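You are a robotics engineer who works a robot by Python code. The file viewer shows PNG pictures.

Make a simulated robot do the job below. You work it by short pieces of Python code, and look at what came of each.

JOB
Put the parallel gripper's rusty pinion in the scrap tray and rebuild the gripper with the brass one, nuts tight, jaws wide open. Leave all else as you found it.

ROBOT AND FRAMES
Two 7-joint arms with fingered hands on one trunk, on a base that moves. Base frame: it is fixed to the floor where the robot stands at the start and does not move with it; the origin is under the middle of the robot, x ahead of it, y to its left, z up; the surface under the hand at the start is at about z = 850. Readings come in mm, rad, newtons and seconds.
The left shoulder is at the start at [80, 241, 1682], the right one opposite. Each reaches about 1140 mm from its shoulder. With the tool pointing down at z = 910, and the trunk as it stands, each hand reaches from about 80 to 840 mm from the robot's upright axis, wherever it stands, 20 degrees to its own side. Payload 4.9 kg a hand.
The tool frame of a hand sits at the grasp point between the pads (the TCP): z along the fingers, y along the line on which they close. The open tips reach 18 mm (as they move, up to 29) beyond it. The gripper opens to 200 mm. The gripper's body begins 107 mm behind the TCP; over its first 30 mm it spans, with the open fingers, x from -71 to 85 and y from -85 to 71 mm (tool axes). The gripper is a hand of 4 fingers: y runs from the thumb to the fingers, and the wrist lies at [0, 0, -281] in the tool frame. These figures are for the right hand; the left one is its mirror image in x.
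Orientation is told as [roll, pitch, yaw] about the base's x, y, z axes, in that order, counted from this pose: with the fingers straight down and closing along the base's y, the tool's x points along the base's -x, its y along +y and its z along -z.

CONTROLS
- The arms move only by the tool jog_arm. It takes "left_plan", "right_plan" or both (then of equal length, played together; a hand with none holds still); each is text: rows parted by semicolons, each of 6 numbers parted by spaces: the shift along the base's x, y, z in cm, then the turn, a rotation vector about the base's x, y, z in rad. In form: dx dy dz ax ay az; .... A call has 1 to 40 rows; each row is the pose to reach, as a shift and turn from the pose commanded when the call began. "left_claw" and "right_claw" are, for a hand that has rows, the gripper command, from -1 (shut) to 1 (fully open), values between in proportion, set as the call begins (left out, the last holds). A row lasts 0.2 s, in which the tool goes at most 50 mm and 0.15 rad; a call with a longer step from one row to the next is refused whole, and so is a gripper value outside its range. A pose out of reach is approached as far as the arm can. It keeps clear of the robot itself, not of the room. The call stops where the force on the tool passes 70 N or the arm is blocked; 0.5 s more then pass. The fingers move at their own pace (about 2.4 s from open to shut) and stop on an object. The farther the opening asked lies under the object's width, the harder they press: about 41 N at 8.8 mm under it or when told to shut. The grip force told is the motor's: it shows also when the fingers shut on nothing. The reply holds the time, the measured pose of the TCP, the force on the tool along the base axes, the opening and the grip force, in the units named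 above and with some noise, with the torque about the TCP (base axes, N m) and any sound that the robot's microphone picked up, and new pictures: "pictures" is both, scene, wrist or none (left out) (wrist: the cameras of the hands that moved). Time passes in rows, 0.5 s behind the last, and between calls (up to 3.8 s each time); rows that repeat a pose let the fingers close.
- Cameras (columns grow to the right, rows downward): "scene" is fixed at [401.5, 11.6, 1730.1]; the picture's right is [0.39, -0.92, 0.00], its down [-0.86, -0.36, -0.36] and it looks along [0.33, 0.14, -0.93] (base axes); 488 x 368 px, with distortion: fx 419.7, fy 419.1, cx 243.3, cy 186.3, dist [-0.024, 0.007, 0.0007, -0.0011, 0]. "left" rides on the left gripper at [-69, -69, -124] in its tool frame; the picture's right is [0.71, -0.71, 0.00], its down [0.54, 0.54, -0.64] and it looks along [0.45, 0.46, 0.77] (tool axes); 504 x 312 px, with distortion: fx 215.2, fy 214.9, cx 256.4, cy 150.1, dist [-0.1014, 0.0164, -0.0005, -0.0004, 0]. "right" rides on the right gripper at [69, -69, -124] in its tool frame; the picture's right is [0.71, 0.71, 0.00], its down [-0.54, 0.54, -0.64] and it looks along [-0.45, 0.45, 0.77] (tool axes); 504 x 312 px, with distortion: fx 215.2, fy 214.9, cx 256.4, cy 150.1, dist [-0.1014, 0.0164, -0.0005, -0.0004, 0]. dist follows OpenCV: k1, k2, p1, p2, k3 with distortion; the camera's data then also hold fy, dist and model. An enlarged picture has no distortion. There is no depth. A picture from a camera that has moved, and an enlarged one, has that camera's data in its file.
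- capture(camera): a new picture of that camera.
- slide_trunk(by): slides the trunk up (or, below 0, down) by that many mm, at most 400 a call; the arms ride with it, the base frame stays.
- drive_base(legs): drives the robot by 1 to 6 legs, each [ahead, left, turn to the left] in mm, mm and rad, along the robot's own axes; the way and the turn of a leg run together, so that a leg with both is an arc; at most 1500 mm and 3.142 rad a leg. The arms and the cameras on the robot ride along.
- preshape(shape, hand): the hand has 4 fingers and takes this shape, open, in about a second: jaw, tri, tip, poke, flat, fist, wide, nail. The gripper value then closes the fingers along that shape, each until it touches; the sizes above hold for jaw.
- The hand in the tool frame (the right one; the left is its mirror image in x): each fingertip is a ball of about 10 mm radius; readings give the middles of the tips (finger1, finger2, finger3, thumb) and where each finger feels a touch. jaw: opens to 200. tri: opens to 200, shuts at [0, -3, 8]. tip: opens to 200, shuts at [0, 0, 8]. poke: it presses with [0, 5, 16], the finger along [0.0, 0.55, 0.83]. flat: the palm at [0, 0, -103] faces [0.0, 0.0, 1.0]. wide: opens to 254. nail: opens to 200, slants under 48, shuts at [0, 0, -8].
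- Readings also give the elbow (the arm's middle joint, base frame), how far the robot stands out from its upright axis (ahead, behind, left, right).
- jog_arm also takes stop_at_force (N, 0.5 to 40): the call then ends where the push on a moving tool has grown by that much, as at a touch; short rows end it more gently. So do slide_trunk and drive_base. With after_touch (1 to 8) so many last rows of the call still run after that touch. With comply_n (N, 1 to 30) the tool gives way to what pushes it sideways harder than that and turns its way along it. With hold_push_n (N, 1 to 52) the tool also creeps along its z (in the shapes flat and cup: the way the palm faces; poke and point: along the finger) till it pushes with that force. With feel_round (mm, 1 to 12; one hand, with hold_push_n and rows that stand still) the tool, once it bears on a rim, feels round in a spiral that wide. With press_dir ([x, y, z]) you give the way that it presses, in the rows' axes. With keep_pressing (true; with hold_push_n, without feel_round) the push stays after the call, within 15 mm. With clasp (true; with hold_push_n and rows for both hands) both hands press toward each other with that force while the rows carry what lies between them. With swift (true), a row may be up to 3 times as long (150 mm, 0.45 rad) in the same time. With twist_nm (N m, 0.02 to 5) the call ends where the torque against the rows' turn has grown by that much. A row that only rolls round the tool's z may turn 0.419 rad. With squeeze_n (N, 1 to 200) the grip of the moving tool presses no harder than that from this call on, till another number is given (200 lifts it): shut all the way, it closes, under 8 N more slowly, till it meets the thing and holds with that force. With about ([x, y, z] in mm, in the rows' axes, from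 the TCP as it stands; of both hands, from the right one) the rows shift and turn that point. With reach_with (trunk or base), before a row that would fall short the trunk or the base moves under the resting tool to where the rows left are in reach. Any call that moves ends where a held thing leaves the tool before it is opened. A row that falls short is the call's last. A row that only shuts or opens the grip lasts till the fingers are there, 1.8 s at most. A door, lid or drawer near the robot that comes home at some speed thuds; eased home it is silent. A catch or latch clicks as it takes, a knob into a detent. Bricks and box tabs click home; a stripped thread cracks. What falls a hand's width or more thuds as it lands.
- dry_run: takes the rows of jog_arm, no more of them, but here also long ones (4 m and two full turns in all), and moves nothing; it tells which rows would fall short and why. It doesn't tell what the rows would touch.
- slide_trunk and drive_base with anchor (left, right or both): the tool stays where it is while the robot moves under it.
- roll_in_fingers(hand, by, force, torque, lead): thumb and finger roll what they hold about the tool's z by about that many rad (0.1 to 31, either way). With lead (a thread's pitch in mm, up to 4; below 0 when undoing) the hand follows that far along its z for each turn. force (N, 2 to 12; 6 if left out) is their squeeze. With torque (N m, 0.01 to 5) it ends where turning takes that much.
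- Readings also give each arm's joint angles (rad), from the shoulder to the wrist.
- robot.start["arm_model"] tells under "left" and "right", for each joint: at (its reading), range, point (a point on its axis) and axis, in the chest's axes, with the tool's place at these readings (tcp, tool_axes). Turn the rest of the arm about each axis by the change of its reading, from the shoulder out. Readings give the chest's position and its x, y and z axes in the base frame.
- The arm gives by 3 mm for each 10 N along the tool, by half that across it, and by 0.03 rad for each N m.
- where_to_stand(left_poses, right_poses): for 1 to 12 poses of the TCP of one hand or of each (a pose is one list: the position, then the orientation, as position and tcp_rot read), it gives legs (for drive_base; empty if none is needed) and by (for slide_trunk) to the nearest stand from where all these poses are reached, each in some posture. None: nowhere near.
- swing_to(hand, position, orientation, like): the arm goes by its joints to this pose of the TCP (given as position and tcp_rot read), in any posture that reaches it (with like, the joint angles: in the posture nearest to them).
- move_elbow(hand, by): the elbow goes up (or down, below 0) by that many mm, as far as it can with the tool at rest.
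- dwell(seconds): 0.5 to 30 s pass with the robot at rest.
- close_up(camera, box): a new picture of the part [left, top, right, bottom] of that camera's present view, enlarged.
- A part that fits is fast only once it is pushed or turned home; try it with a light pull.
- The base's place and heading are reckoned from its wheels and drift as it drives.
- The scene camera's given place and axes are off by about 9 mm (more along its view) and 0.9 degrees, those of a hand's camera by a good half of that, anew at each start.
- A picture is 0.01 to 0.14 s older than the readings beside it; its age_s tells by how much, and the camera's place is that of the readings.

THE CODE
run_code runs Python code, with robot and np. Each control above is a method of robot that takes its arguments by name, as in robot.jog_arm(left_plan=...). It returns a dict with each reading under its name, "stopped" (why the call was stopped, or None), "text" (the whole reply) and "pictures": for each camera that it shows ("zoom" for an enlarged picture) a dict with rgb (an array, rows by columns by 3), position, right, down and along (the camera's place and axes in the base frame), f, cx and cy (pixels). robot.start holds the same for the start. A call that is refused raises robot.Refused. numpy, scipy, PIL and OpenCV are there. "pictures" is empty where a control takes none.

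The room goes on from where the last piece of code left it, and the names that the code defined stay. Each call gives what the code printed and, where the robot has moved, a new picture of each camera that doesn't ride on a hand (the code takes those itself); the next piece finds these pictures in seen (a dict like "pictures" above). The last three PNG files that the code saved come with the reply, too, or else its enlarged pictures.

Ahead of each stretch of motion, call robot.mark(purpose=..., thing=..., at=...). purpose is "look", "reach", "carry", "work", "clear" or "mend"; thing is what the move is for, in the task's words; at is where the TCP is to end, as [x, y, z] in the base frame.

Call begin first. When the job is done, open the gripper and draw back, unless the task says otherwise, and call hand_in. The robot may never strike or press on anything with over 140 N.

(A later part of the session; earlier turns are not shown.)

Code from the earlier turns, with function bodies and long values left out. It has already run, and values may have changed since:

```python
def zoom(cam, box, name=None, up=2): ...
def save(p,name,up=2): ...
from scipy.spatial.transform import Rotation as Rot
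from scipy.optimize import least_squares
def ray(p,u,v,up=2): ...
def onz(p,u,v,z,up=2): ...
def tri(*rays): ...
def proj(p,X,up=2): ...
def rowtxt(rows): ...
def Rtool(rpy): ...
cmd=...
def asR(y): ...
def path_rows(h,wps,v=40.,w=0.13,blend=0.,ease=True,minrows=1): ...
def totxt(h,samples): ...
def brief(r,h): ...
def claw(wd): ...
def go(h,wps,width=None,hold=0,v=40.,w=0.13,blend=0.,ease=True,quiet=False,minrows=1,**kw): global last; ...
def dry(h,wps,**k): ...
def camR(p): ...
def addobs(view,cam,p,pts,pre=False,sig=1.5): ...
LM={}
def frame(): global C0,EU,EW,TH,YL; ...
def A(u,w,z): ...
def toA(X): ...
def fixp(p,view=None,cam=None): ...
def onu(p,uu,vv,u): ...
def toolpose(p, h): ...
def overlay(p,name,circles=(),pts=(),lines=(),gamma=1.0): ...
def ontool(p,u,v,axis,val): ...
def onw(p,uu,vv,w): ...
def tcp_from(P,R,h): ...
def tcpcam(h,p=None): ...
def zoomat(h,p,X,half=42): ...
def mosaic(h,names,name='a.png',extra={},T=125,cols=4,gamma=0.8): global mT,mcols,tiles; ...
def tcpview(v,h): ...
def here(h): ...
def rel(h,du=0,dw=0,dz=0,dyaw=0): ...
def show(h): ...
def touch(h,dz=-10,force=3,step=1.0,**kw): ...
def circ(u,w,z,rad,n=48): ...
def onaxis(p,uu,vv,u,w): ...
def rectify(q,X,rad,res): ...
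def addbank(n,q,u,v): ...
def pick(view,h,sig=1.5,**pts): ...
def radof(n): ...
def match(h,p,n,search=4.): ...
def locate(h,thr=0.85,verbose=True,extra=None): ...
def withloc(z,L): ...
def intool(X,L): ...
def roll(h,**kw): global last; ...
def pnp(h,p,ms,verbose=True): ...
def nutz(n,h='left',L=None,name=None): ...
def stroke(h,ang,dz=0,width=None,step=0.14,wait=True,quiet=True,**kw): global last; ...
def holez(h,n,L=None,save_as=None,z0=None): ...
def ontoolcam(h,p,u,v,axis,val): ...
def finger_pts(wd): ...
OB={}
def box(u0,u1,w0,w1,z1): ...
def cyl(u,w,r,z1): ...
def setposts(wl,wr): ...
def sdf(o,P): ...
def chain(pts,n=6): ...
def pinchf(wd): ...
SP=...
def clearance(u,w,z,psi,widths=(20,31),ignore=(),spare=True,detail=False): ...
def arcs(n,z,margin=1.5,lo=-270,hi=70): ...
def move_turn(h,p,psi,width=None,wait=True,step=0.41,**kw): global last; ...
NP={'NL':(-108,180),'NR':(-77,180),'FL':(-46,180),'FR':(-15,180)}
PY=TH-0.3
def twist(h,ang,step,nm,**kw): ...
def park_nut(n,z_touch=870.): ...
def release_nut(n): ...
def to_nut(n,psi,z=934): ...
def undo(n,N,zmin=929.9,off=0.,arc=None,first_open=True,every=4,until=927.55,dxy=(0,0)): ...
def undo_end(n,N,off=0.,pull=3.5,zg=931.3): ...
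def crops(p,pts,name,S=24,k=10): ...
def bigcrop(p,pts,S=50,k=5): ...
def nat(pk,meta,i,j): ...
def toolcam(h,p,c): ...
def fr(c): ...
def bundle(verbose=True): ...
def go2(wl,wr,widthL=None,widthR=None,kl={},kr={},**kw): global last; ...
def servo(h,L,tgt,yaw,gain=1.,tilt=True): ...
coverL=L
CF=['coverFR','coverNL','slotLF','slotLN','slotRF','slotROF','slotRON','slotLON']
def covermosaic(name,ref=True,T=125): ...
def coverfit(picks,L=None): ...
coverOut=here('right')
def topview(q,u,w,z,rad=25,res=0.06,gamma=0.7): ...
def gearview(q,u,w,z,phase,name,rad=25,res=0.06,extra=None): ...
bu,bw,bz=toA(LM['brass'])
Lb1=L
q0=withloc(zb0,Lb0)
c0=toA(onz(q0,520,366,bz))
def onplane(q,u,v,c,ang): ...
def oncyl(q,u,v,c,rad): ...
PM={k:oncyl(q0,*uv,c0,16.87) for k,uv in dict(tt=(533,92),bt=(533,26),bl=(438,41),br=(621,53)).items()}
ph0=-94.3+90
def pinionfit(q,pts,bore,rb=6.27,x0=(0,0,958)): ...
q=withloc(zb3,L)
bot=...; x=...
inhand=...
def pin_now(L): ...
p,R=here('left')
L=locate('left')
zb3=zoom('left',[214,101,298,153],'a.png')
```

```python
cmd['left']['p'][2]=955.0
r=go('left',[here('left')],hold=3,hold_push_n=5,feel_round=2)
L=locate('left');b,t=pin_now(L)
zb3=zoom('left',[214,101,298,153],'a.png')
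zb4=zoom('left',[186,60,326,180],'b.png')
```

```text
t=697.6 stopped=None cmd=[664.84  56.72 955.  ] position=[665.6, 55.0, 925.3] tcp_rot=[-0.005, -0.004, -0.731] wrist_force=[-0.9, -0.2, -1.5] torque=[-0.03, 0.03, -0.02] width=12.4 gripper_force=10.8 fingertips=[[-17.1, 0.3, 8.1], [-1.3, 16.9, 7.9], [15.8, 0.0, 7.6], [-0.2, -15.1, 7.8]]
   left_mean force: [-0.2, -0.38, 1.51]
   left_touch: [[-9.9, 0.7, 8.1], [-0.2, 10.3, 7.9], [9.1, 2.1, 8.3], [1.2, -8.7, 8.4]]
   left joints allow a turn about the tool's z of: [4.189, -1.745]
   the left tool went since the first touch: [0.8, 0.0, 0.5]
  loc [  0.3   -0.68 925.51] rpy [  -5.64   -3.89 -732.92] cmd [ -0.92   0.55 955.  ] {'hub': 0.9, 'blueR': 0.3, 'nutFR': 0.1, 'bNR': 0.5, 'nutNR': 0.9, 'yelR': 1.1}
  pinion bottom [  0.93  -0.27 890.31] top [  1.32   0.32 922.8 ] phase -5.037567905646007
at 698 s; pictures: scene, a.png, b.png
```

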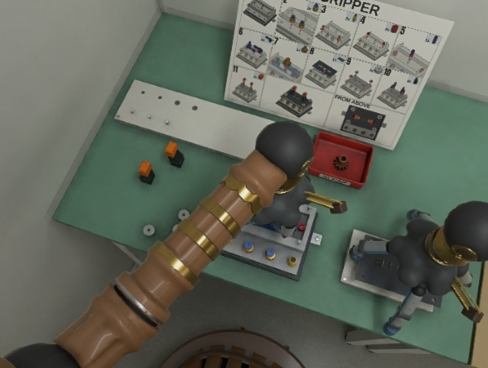

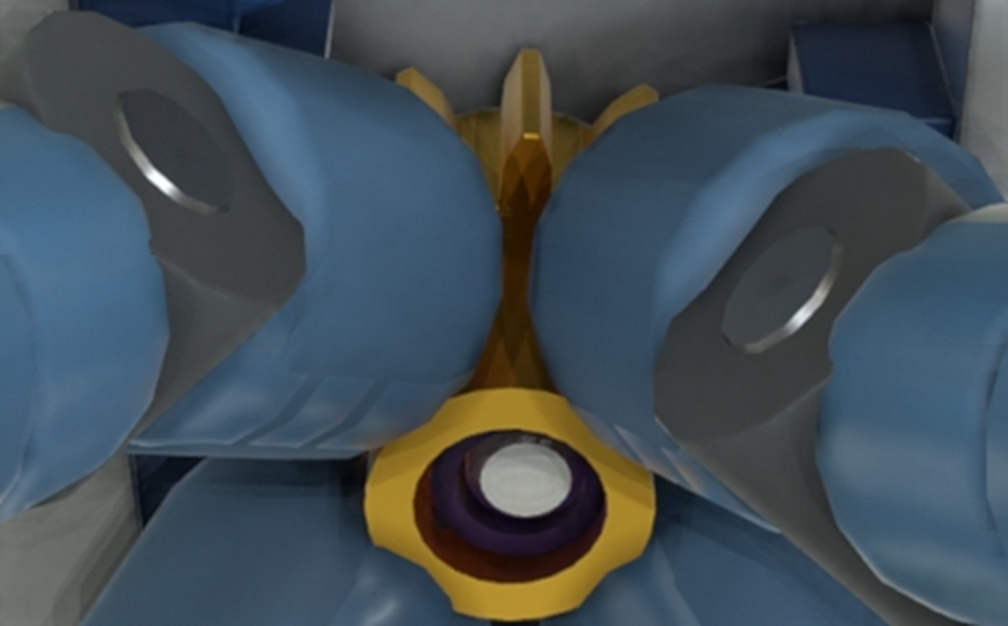

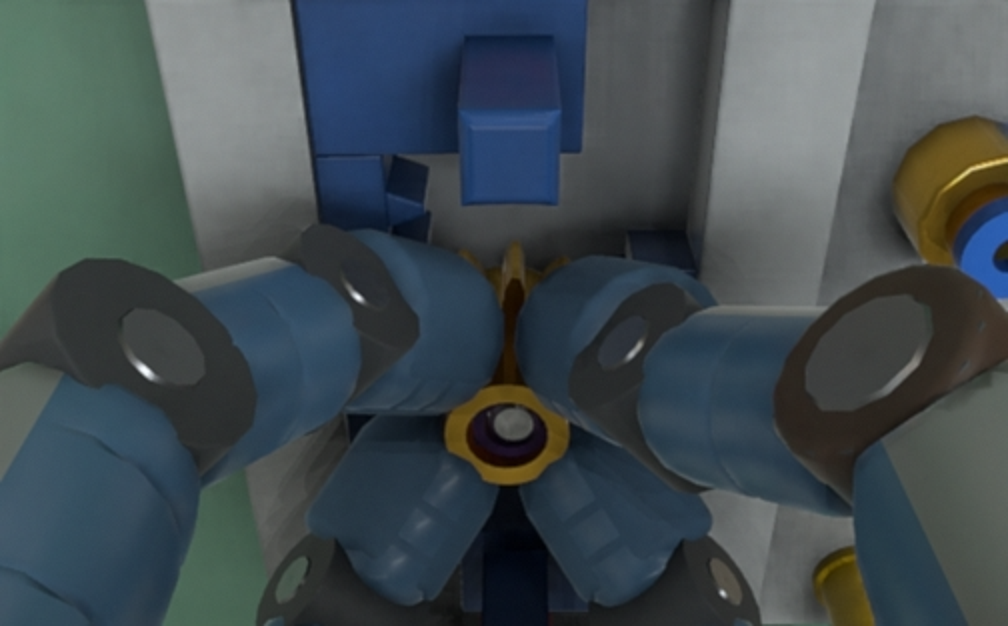

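```python
cmd['left']['p']=L['T'].copy()
robot.mark(purpose='clear', thing="brass pinion", at=list(A(-70,260,990)))
r=go('left',[here('left')],width=32,hold=1)
zb3=zoom('left',[200,85,312,175],'b.png')
p,R=here('left')
r=go('left',[(np.r_[p[:2],985],R),(A(-80,255,990),PY)],blend=25,v=32)
ZI3=zoom('scene',[232,184,312,244],'a.png')
```

```text
t=699.0 stopped=None cmd=[666.14  55.57 925.51] position=[666.1, 55.2, 926.5] tcp_rot=[-0.005, -0.003, -0.734] wrist_force=[0.2, 0.2, -0.3] torque=[0.03, 0.01, 0.02] width=32.6 gripper_force=0.0 fingertips=[[-26.4, 0.4, 7.7], [0.2, 27.0, 8.2], [25.9, -1.0, 7.6], [0.5, -25.6, 7.8]]
   left_mean force: [-0.88, -0.02, -0.29]
   left joints allow a turn about the tool's z of: [4.189, -1.745]
t=702.0 stopped=None cmd=[569.31 305.46 990.  ] position=[567.2, 306.0, 991.2] tcp_rot=[-0.002, 0.0, -0.234] wrist_force=[-0.5, 0.1, 0.3] torque=[0.02, -0.01, -0.03] width=32.6 gripper_force=0.1 fingertips=[[-26.4, 0.4, 7.7], [0.2, 27.0, 8.2], [25.9, -1.0, 7.6], [0.5, -25.6, 7.8]]
   left joints allow a turn about the tool's z of: [5.236, -1.92]
at 702 s; pictures: scene, b.png, a.png
```

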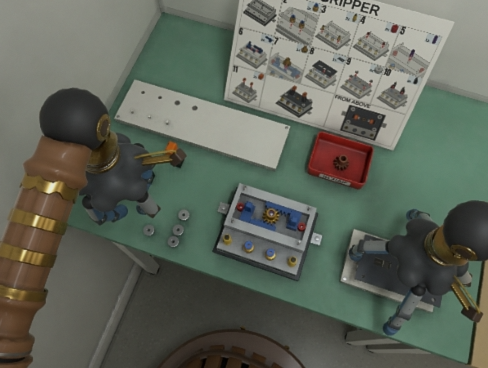

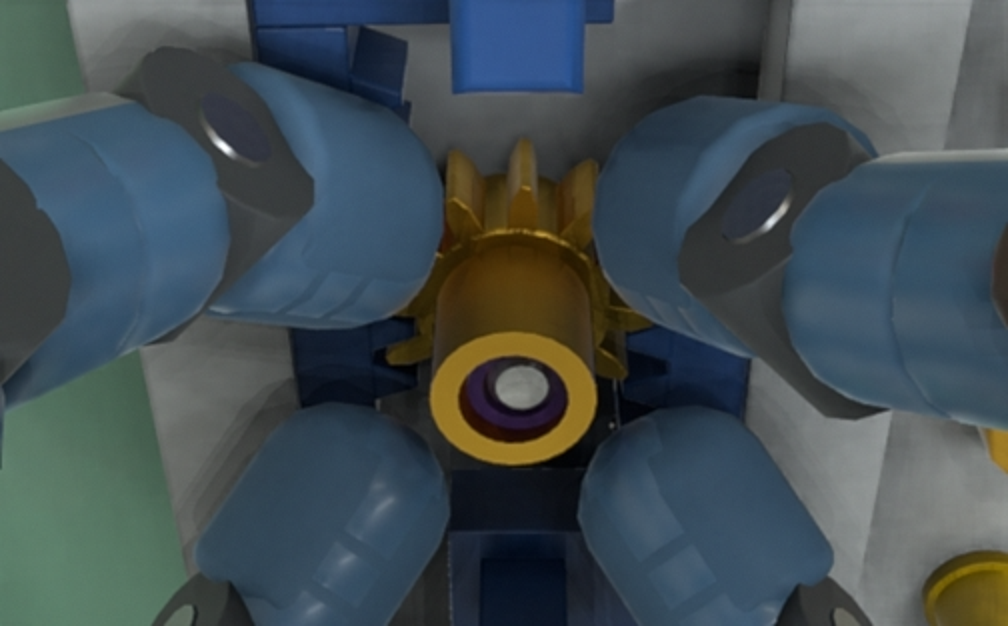

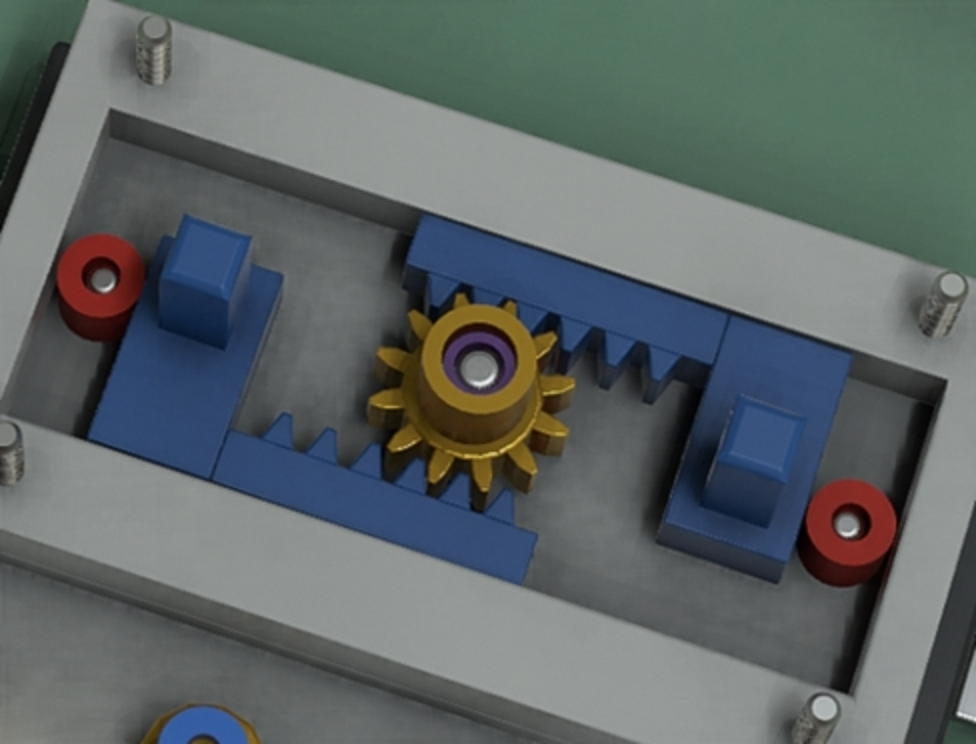

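```python
s=fixp(ZI3,'S')
q=withloc(zb3,L)
# correct this view by the shaft top seen in it
o,d=ray(q,521,385);X=LM['hub'];q['position']=q['position']+((X-o)-((X-o)@d)*d)
for n,a,b in (('hubtop',(478,359),(514,398)),('tooth',(570,434),(524,191)),('tooth2',(574,382),(452,199))):
    X,e=tri(ray(s,*a),ray(q,*b));print(n,toA(X),e)
print('post bases',[toA(onz(s,*v,904)) for v in ((159,327),(224,347),(702,505),(768,526))])
print('blocks',[toA(onz(s,*v,904)) for v in ((88,438),(211,479),(283,273),(852,352),(783,562),(658,523))])
covermosaic('a.png')
```

```text
hubtop [  0.82   0.57 921.95] [0.0, 0.0]
tooth [ -0.96 -17.28 905.68] [0.48, 0.48]
tooth2 [  7.85 -15.45 904.68] [0.04, 0.04]
post bases [array([ -5.63,  54.09, 904.  ]), array([ -5.39,  42.52, 904.  ]), array([ -5.47, -42.1 , 904.  ]), array([ -5.35, -53.6 , 904.  ])]
blocks [array([-28.11,  59.02, 904.  ]), array([-28.12,  37.15, 904.  ]), array([ 10.44,  37.25, 904.  ]), array([ 28.63, -58.42, 904.  ]), array([-10.5 , -57.73, 904.  ]), array([-10.88, -36.03, 904.  ])]
at 702 s; pictures: a.png
```

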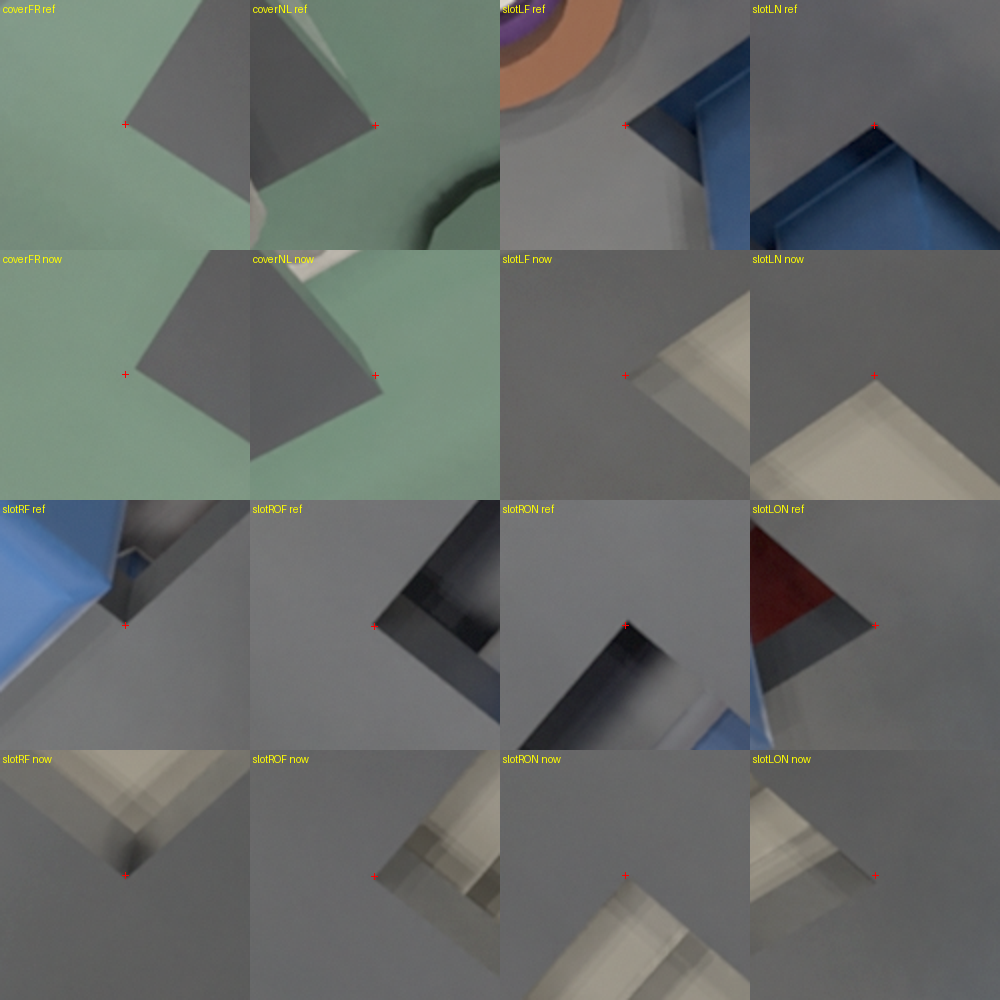

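```python
xc=coverfit(dict(coverFR=(135,368),coverNL=(383,393),slotLF=(626,377),slotLN=(875,380),slotRF=(127,877),slotROF=(375,877),slotRON=(627,879),slotLON=(876,883)))
B=np.array([EU,EW,[0,0,1]]).T
def cover_now(L,xc):
    # pose of the cover in the room, from the hand's pose and the cover's slip in the hand
    Rrel=Rot.from_matrix(L['R']@coverL['R'].T);c=A(0,0,908.1)+B@xc[:3]
    cw=L['P']+Rrel.apply(c-coverL['P']);Rw=Rrel*Rot.from_rotvec(B@xc[3:]/1000)
    print('  cover centre',toA(cw),'rot(u,w,z) mrad',B.T@Rw.as_rotvec()*1000);return cw,Rw
robot.mark(purpose='carry', thing="cover", at=list(A(0,0,916)))
p,R=here('right');R1=Rot.from_rotvec(-EW*xc[4]/1000)*R
tg=coverOut[0]+[0,0,11]
wr=[(np.r_[p[:2],985],R),(np.r_[tg[:2],985],R1),(tg,R1)]
print(dry('right',wr,blend=18,v=22))
r=go('right',wr,blend=18,v=22,hold=1)
skip=set(CF)|{'coverFL','coverNR','slotRN','slotLOF','hub'}
L=locate('right')
covermosaic('a.png')
p=robot.capture(camera='right')['pictures']['right'];save(p,'b.png')
```

```text
cover in hand: du,dw,dz [0.07 0.03 0.26] rot(u,w,z) mrad [ 1.13 24.97 -0.93] rms 0.9292075898073372
every row is in reach
t=707.0 stopped=None cmd=[666.22  56.43 951.43] position=[663.8, 56.4, 954.0] tcp_rot=[-0.003, -0.029, 0.071] wrist_force=[0.0, 1.1, -1.1] torque=[0.0, 0.0, -0.02] width=167.6 gripper_force=25.2 fingertips=[[115.8, -0.7, 6.1], [0.9, 90.0, 8.7], [-115.9, -0.2, 6.0], [0.3, -92.1, 8.9]]
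   right_touch: [-, [0.2, 83.4, 7.2], -, [0.8, -86.0, 8.4]]
   right joints allow a turn about the tool's z of: [3.665, -3.142]
  loc [ -0.86   0.46 953.13] rpy [  0.82 -29.    69.07] cmd [  0.44   0.17 951.43] {'blueR': 0.5, 'yelL': 1.1, 'h1': 0.4, 'blueL': 0.3, 'stepNL': 1.4, 'h4': 0.4}
at 707 s; pictures: scene, a.png, b.png
```

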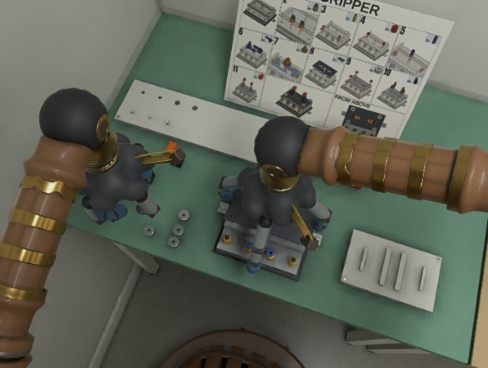

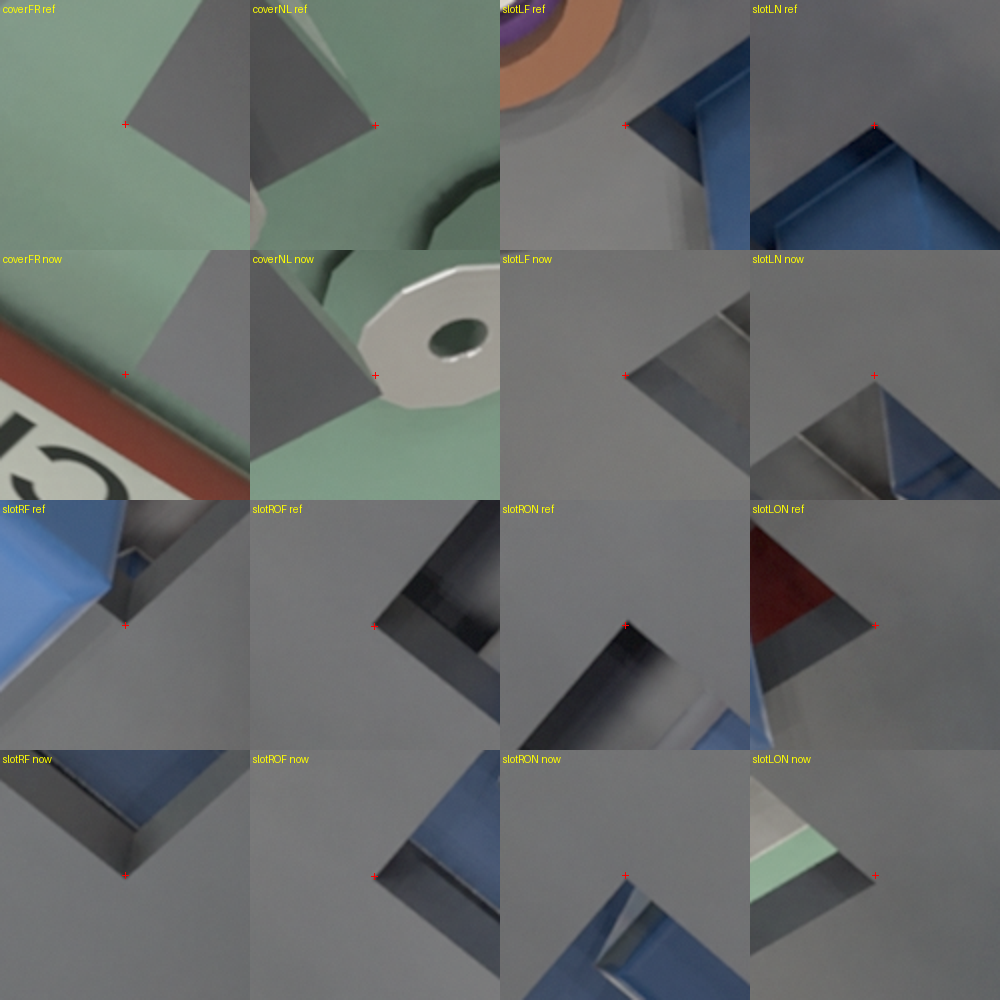

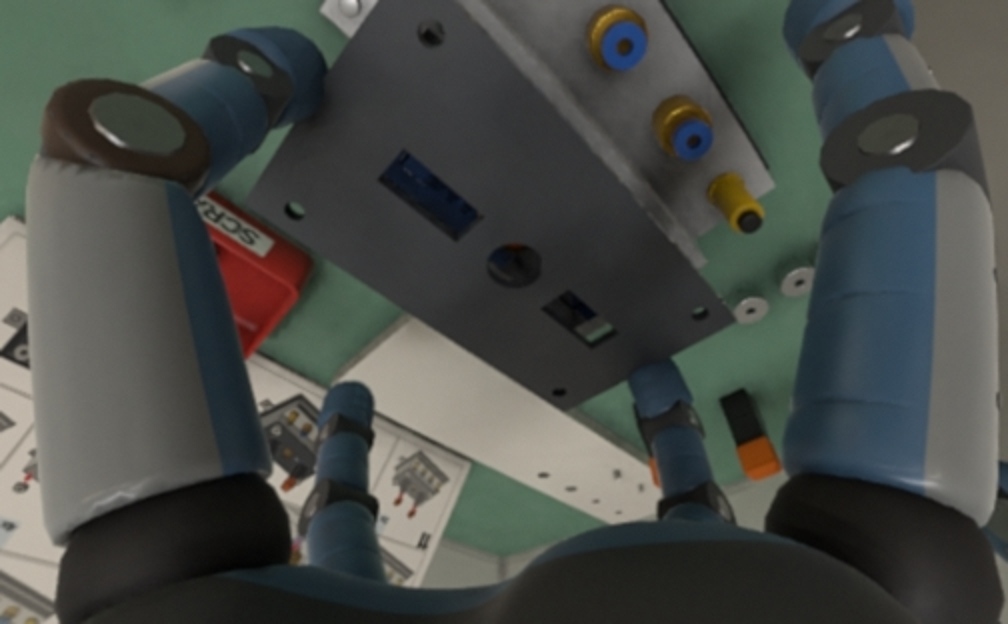

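```python
xc=coverfit(dict(coverFR=(135,368),coverNL=(383,393),slotLF=(626,376),slotLN=(876,381),slotRF=(126,877),slotROF=(375,877),slotRON=(627,879),slotLON=(876,883)))
cw,Rw=cover_now(L,xc)
def cover_step(cw,Rw,z,gain=0.9,tu=0.,tw=0.):
    rv=Rw.as_rotvec();p,R=here('right');d=(A(tu,tw,z)-cw)*[gain,gain,1]
    return (p+d,Rot.from_rotvec(-rv*np.array([0.5,0.5,0.8]))*R)
r=go('right',[cover_step(cw,Rw,941)],hold=1)
L=locate('right');cw,Rw=cover_now(L,xc)
```

```text
cover in hand: du,dw,dz [0.06 0.02 0.28] rot(u,w,z) mrad [ 0.57 26.09 -0.98] rms 0.9291822761525168
  cover centre [ -0.52  -0.85 945.52] rot(u,w,z) mrad [-4.32 -3.48 -1.25]
t=707.6 stopped=None cmd=[666.63  57.22 946.91] position=[665.8, 57.8, 949.4] tcp_rot=[-0.003, -0.029, 0.073] wrist_force=[0.4, -0.4, -2.3] torque=[0.0, 0.0, 0.01] width=167.6 gripper_force=24.9 fingertips=[[115.8, -0.7, 6.1], [0.9, 90.0, 8.7], [-115.9, -0.2, 6.0], [0.3, -92.1, 8.9]]
   right_touch: [-, [0.1, 83.9, 8.5], -, [0.1, -86.4, 8.7]]
   right joints allow a turn about the tool's z of: [3.665, -3.142]
  loc [ -0.4    1.42 948.93] rpy [ -0.52 -28.28  69.32] cmd [  0.9    0.94 946.91] {'blueR': 0.4, 'yelL': 0.9, 'h1': 0.8, 'blueL': 0.2, 'stepNL': 1.7, 'bNR': 0.8, 'h4': 0.3}
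  cover centre [ -0.06   0.1  941.32] rot(u,w,z) mrad [-5.66 -2.77 -1.03]
at 708 s; pictures: scene, 4125_zoom.png, 4126_zoom.png, 4127_zoom.png
```

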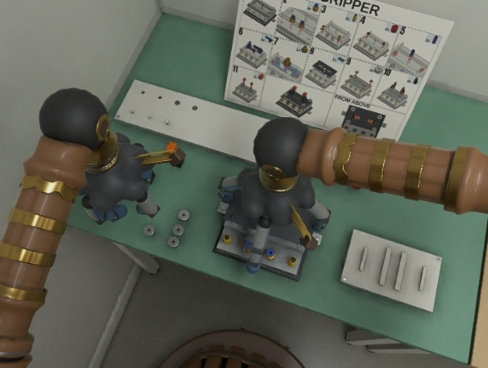

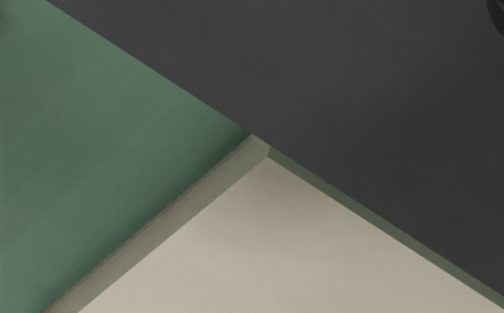

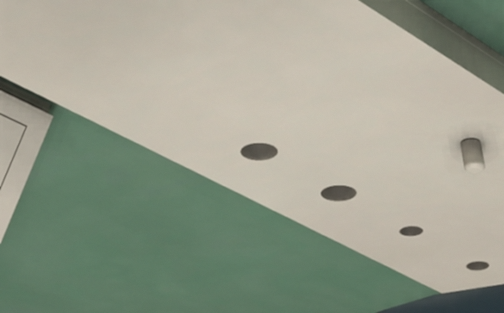

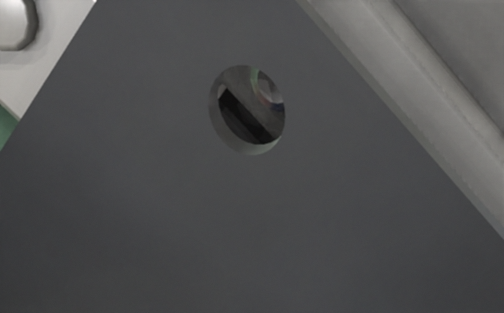

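```python
robot.mark(purpose='work', thing="cover", at=list(A(0,0,916)))
r=go('right',[rel('right',dz=-12.3)],v=2.5,ease=False,stop_at_force=3)
L=locate('right');cw,Rw=cover_now(L,xc)
z=zoom('right',[173,0,257,52],'a.png')
```

```text
t=708.9 stopped=None cmd=[666.63  57.22 934.61] position=[664.8, 58.3, 935.7] tcp_rot=[-0.002, -0.029, 0.072] wrist_force=[-0.9, 0.2, -2.4] torque=[0.01, 0.04, 0.0] width=167.6 gripper_force=25.0 fingertips=[[115.8, -0.7, 6.1], [0.9, 90.0, 8.7], [-115.9, -0.2, 6.0], [0.3, -92.1, 8.9]]
   right_touch: [-, [0.0, 83.6, 7.6], -, [-0.4, -86.3, 8.6]]
   right joints allow a turn about the tool's z of: [3.665, -3.142]
  loc [ -0.18   1.39 936.08] rpy [  0.21 -26.8   69.25] cmd [  0.9    0.94 934.61] {'blueR': 0.9, 'yelL': 1.6, 'blueL': 0.3, 'stepNL': 0.9, 'bNR': 0.4, 'h4': 0.4, 'nutNR': 0.2}
  cover centre [  0.14   0.07 928.47] rot(u,w,z) mrad [-4.94 -1.29 -1.08]
at 709 s; pictures: scene, a.png
```

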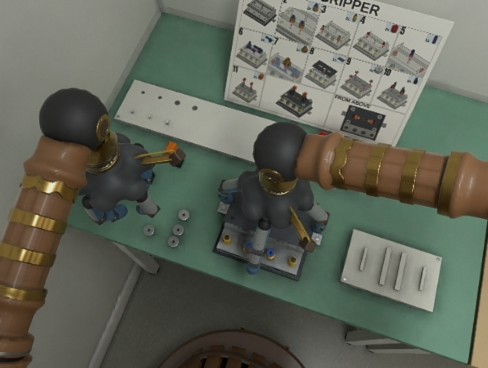

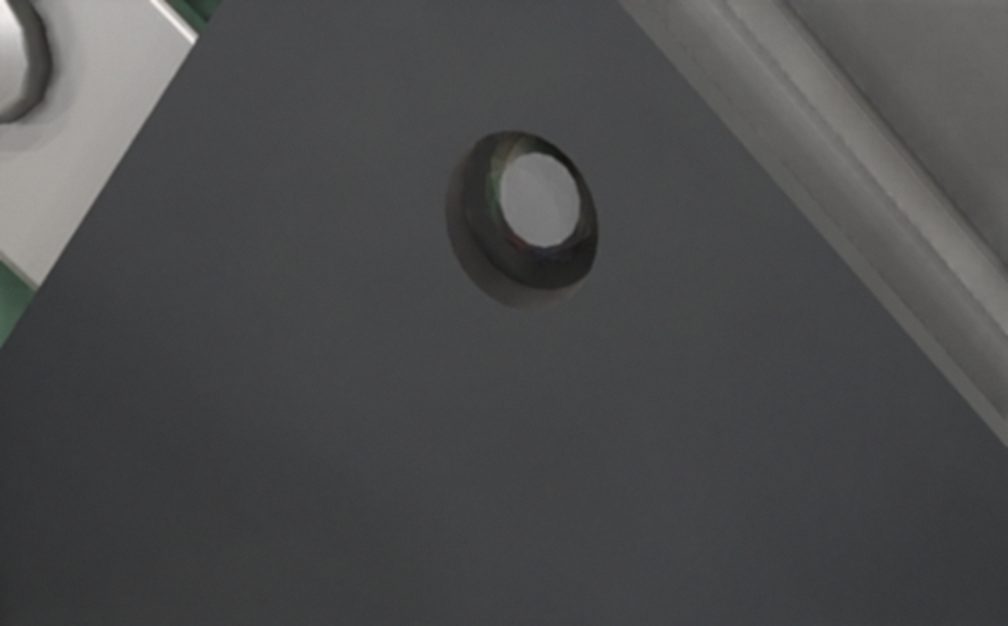

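```python
z0=cmd['right']['p'][2]
r=go('right',[rel('right',dz=-22,dw=0.15)],v=1.6,ease=False,stop_at_force=4)
L=locate('right');cw,Rw=cover_now(L,xc)
covermosaic('a.png')
p=robot.capture(camera='right')['pictures']['right'];save(p,'b.png')
```

```text
t=712.1 stopped=None cmd=[666.62  57.37 912.61] position=[664.6, 56.9, 915.2] tcp_rot=[-0.001, -0.029, 0.072] wrist_force=[1.5, -0.3, 1.4] torque=[0.1, -0.02, -0.02] width=167.0 gripper_force=24.8 fingertips=[[115.8, -0.7, 6.1], [0.4, 89.4, 8.3], [-115.9, -0.2, 6.0], [0.3, -92.1, 8.9]]
   right_touch: [-, [0.2, 82.3, 8.1], -, [0.0, -86.9, 8.6]]
   right joints allow a turn about the tool's z of: [3.665, -3.142]
  loc [ -0.27   2.09 915.5 ] rpy [  1.44 -27.34  69.08] cmd [  0.9    1.09 912.61] {'nutFL': 0.2, 'blueR': 0.6, 'yelL': 1.3, 'nutFR': 0.9, 'blueL': 0.7, 'stepNL': 1.3, 'bNR': 0.5, 'h4': 0.7, 'nutNR': 0.8}
  cover centre [  0.06   0.78 907.89] rot(u,w,z) mrad [-3.7  -1.82 -1.22]
at 712 s; pictures: scene, a.png, b.png
```

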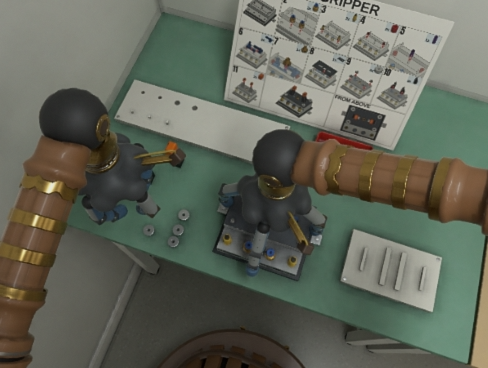

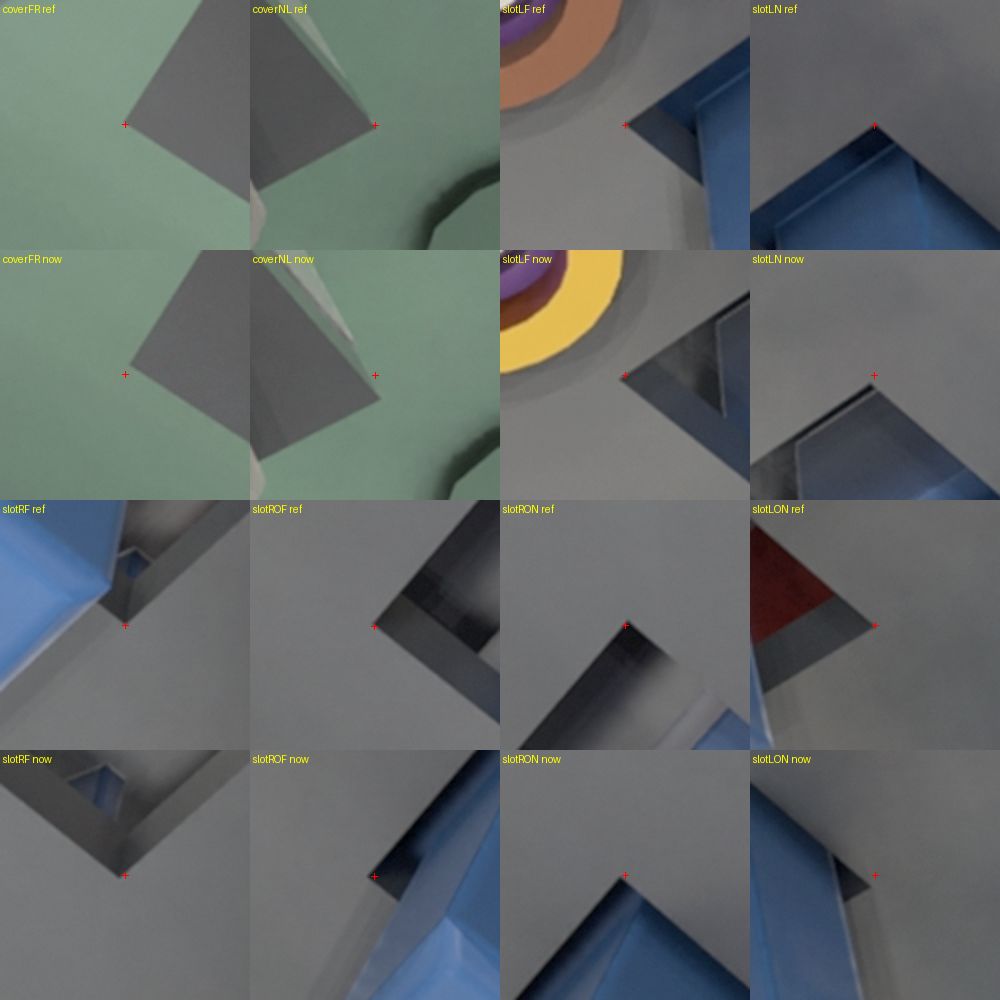

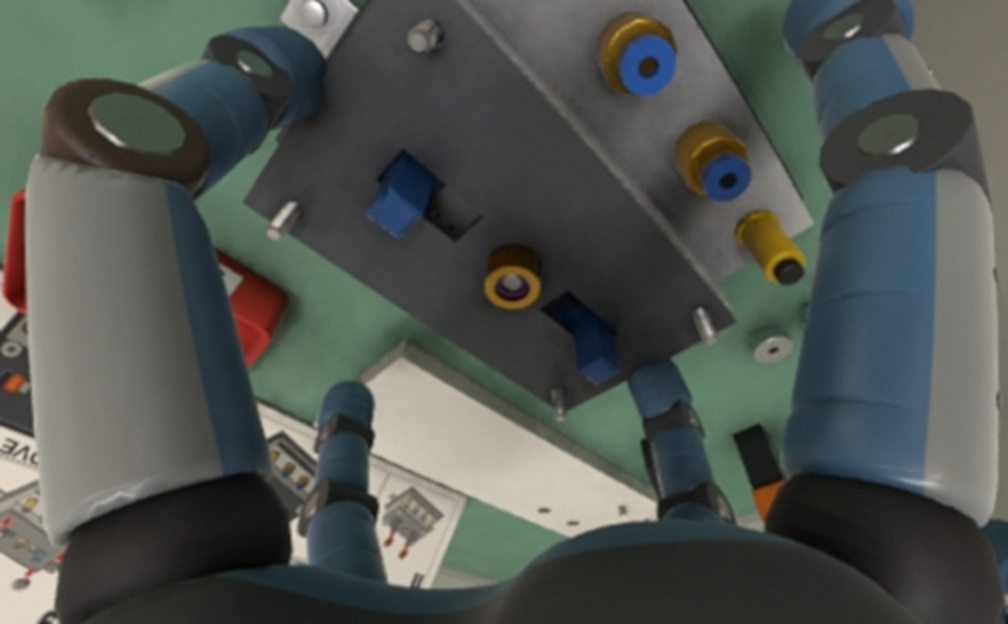

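```python
cmd['right']['p'][2]=913.5
robot.mark(purpose='clear', thing="cover", at=[760,-310,1035])
r=go('right',[here('right')],width=196,hold=2)
p,R=here('right')
r=go('right',[(np.r_[p[:2],1000],R),([760,-310,1035],Rot.identity())],blend=35,v=36,quiet=True);brief(r,'right')
zs=zoom('scene',[215,172,325,255],'a.png')
robot.mark(purpose='reach', thing="near right nut", at=list(A(*NP['NR'],870)))
r=robot.preshape(shape='tip',hand='left');last=r
r=go('left',[(A(*NP['NR'],985),PY)],width=36,v=8,hold=3)
zp=zoom('scene',[130,195,210,255],'b.png')
```

```text
t=714.1 stopped=None cmd=[666.62  57.37 913.5 ] position=[665.0, 56.2, 914.7] tcp_rot=[-0.002, -0.028, 0.073] wrist_force=[0.3, 0.3, 0.0] torque=[0.03, 0.03, 0.02] width=195.9 gripper_force=0.1 fingertips=[[143.7, 0.1, -10.7], [-0.5, 107.9, 8.3], [-139.5, 0.3, -6.2], [0.0, -107.3, 9.2]]
   right_mean force: [0.17, 0.0, 0.53]
   right joints allow a turn about the tool's z of: [3.665, -3.142]
t=718.2 stopped=None cmd=[ 760. -310. 1035.] position=[758.0, -310.0, 1036.1] tcp_rot=[0.001, -0.001, 0.0] wrist_force=[0.3, 0.8, -0.1] torque=[0.02, -0.01, 0.0] width=195.9 gripper_force=0.0 fingertips=[[143.7, 0.1, -10.7], [-0.5, 107.9, 8.3], [-145.7, -0.2, -12.4], [0.0, -107.3, 9.2]]
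   right joints allow a turn about the tool's z of: [4.363, -2.618]
t=721.3 stopped=None cmd=[550.   294.17 985.  ] position=[550.4, 295.4, 987.5] tcp_rot=[-0.002, 0.002, -0.234] wrist_force=[-0.3, -0.5, -0.3] torque=[0.02, 0.01, 0.02] width=81.8 gripper_force=0.0 fingertips=[[-144.0, 0.1, -11.4], [0.3, 45.6, 7.7], [145.0, -0.1, -13.3], [0.0, -56.8, 7.9]]
   left_mean force: [-0.09, -0.02, 0.11]
   left joints allow a turn about the tool's z of: [5.236, -1.92]
at 721 s; pictures: scene, a.png, b.png
```

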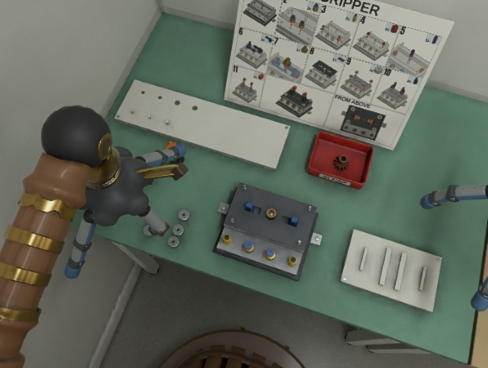

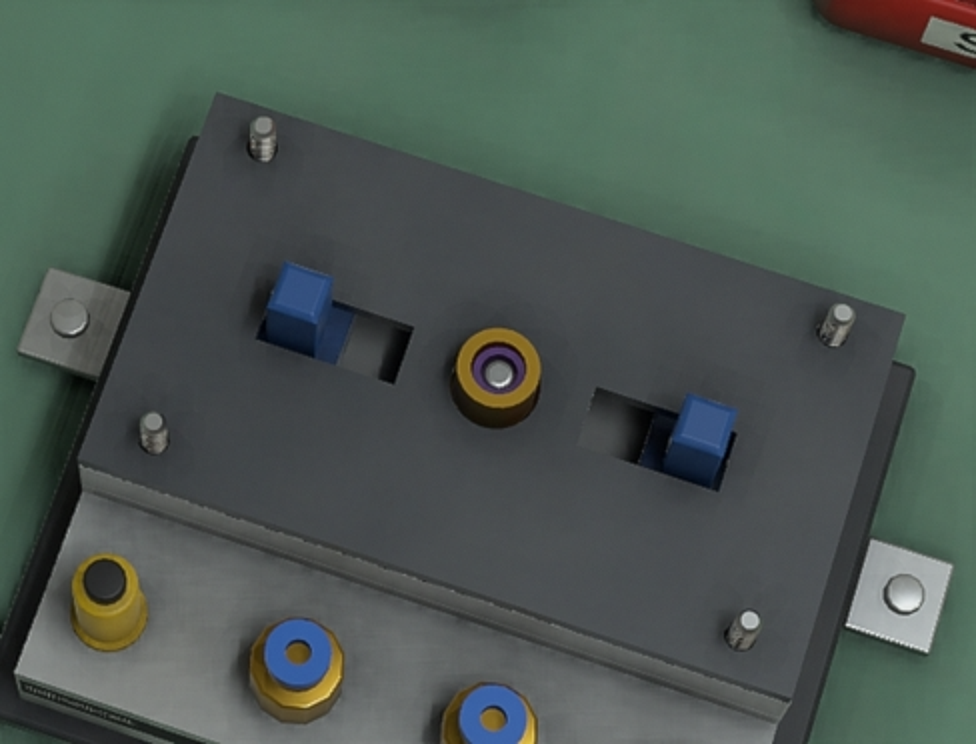

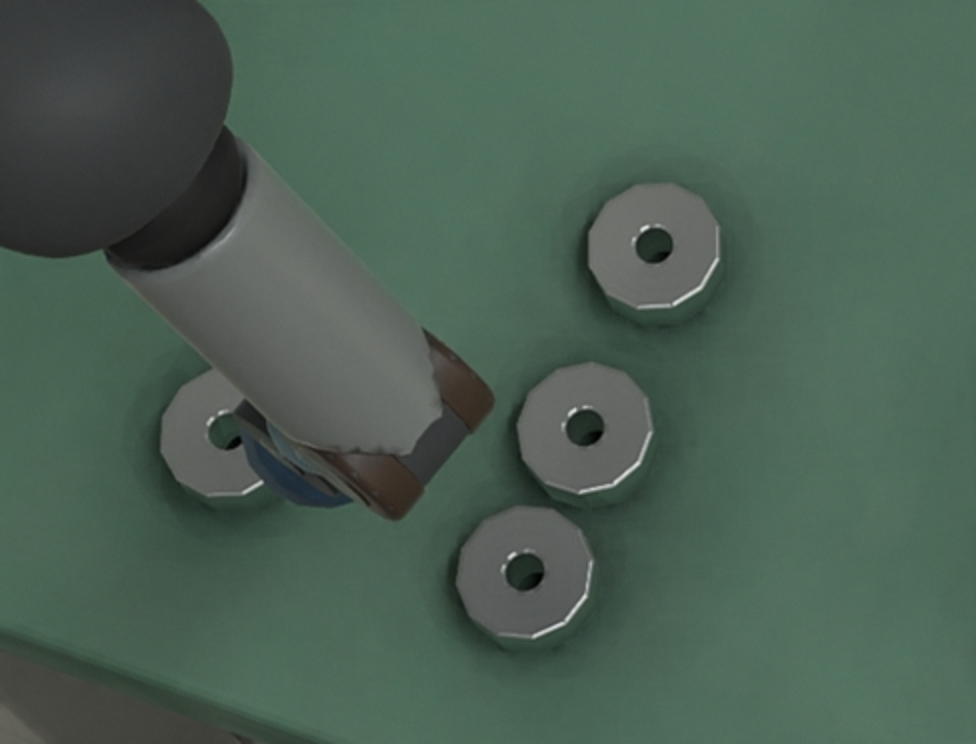

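```python
import inspect
p=robot.capture(camera='left')['pictures']['left'];save(p,'a.png')
z=zoom('left',[200,85,310,195],'b.png')
z2=zoom('scene',[130,130,330,280],'c.png')
print({k:v for k,v in last.items() if k.startswith('left') })
print(SP); print(OB['body'],OB['postL'],OB['postR'],OB['hub'])
```

```text
{'left_position': [550.4, 295.4, 987.5], 'left_tcp_rot': [-0.002, 0.002, -0.234], 'left_wrist_force': [-0.3, -0.5, -0.3], 'left_mean force': [-0.09, -0.02, 0.11], 'left_torque': [0.02, 0.01, 0.02], 'left_width': 81.8, 'left_gripper_force': 0.0, 'left_shape': 'tip', 'left_fingertips': [[-144.0, 0.1, -11.4], [0.3, 45.6, 7.7], [145.0, -0.1, -13.3], [0.0, -56.8, 7.9]], 'left_joint angles': [-0.286, -0.387, 0.438, 2.059, 0.161, -1.703, 1.234], 'left_elbow': [131.9, 247.4, 1251.6], "left joints allow a turn about the tool's z of": [5.236, -1.92]}
[array([[ 118. ,    5.5],
       [ 116.3,    0.2],
       [ 114.6,   -5.1],
       [ 112.9,  -10.4],
       [ 111.2,  -15.7],
       [ 109.5,  -21. ],
       [ 109.5,  -21. ],
       [ 106. ,  -28.8],
       [ 102.5,  -36.6],
       [  99. ,  -44.4],
       [  95.5,  -52.2],
       [  92. ,  -60. ],
       [  92. ,  -60. ],
       [  85.6,  -69.6],
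       [  79.2,  -79.2],
       [  72.8,  -88.8],
       [  66.4,  -98.4],
       [  60. , -108. ]]), array([[ 146. ,  -13. ],
       [ 142. ,  -16.8],
       [ 138. ,  -20.6],
       [ 134. ,  -24.4],
       [ 130. ,  -28.2],
       [ 126. ,  -32. ],
       [ 126. ,  -32. ],
       [ 120.4,  -38.4],
       [ 114.8,  -44.8],
       [ 109.2,  -51.2],
       [ 103.6,  -57.6],
       [  98. ,  -64. ],
       [  98. ,  -64. ],
       [  90.4,  -72.8],
       [  82.8,  -81.6],
       [  75.2,  -90.4],
       [  67.6,  -99.2],
       [  60. , -108. ]]), array([[ 133. ,   -2. ],
       [ 130. ,   -6.8],
       [ 127. ,  -11.6],
       [ 124. ,  -16.4],
       [ 121. ,  -21.2],
       [ 118. ,  -26. ],
       [ 118. ,  -26. ],
       [ 113.4,  -33.2],
       [ 108.8,  -40.4],
       [ 104.2,  -47.6],
       [  99.6,  -54.8],
       [  95. ,  -62. ],
       [  95. ,  -62. ],
       [  88. ,  -71.2],
       [  81. ,  -80.4],
       [  74. ,  -89.6],
       [  67. ,  -98.8],
       [  60. , -108. ]])]
('b', -48, 48, -85, 85, 904.2) ('b', -6, 6, 41.7, 53.7, 935.5) ('b', -6, 6, -53.7, -41.7, 935.5) ('c', 0, 0, 9, 922.5)
at 722 s; pictures: a.png, b.png, c.png
```

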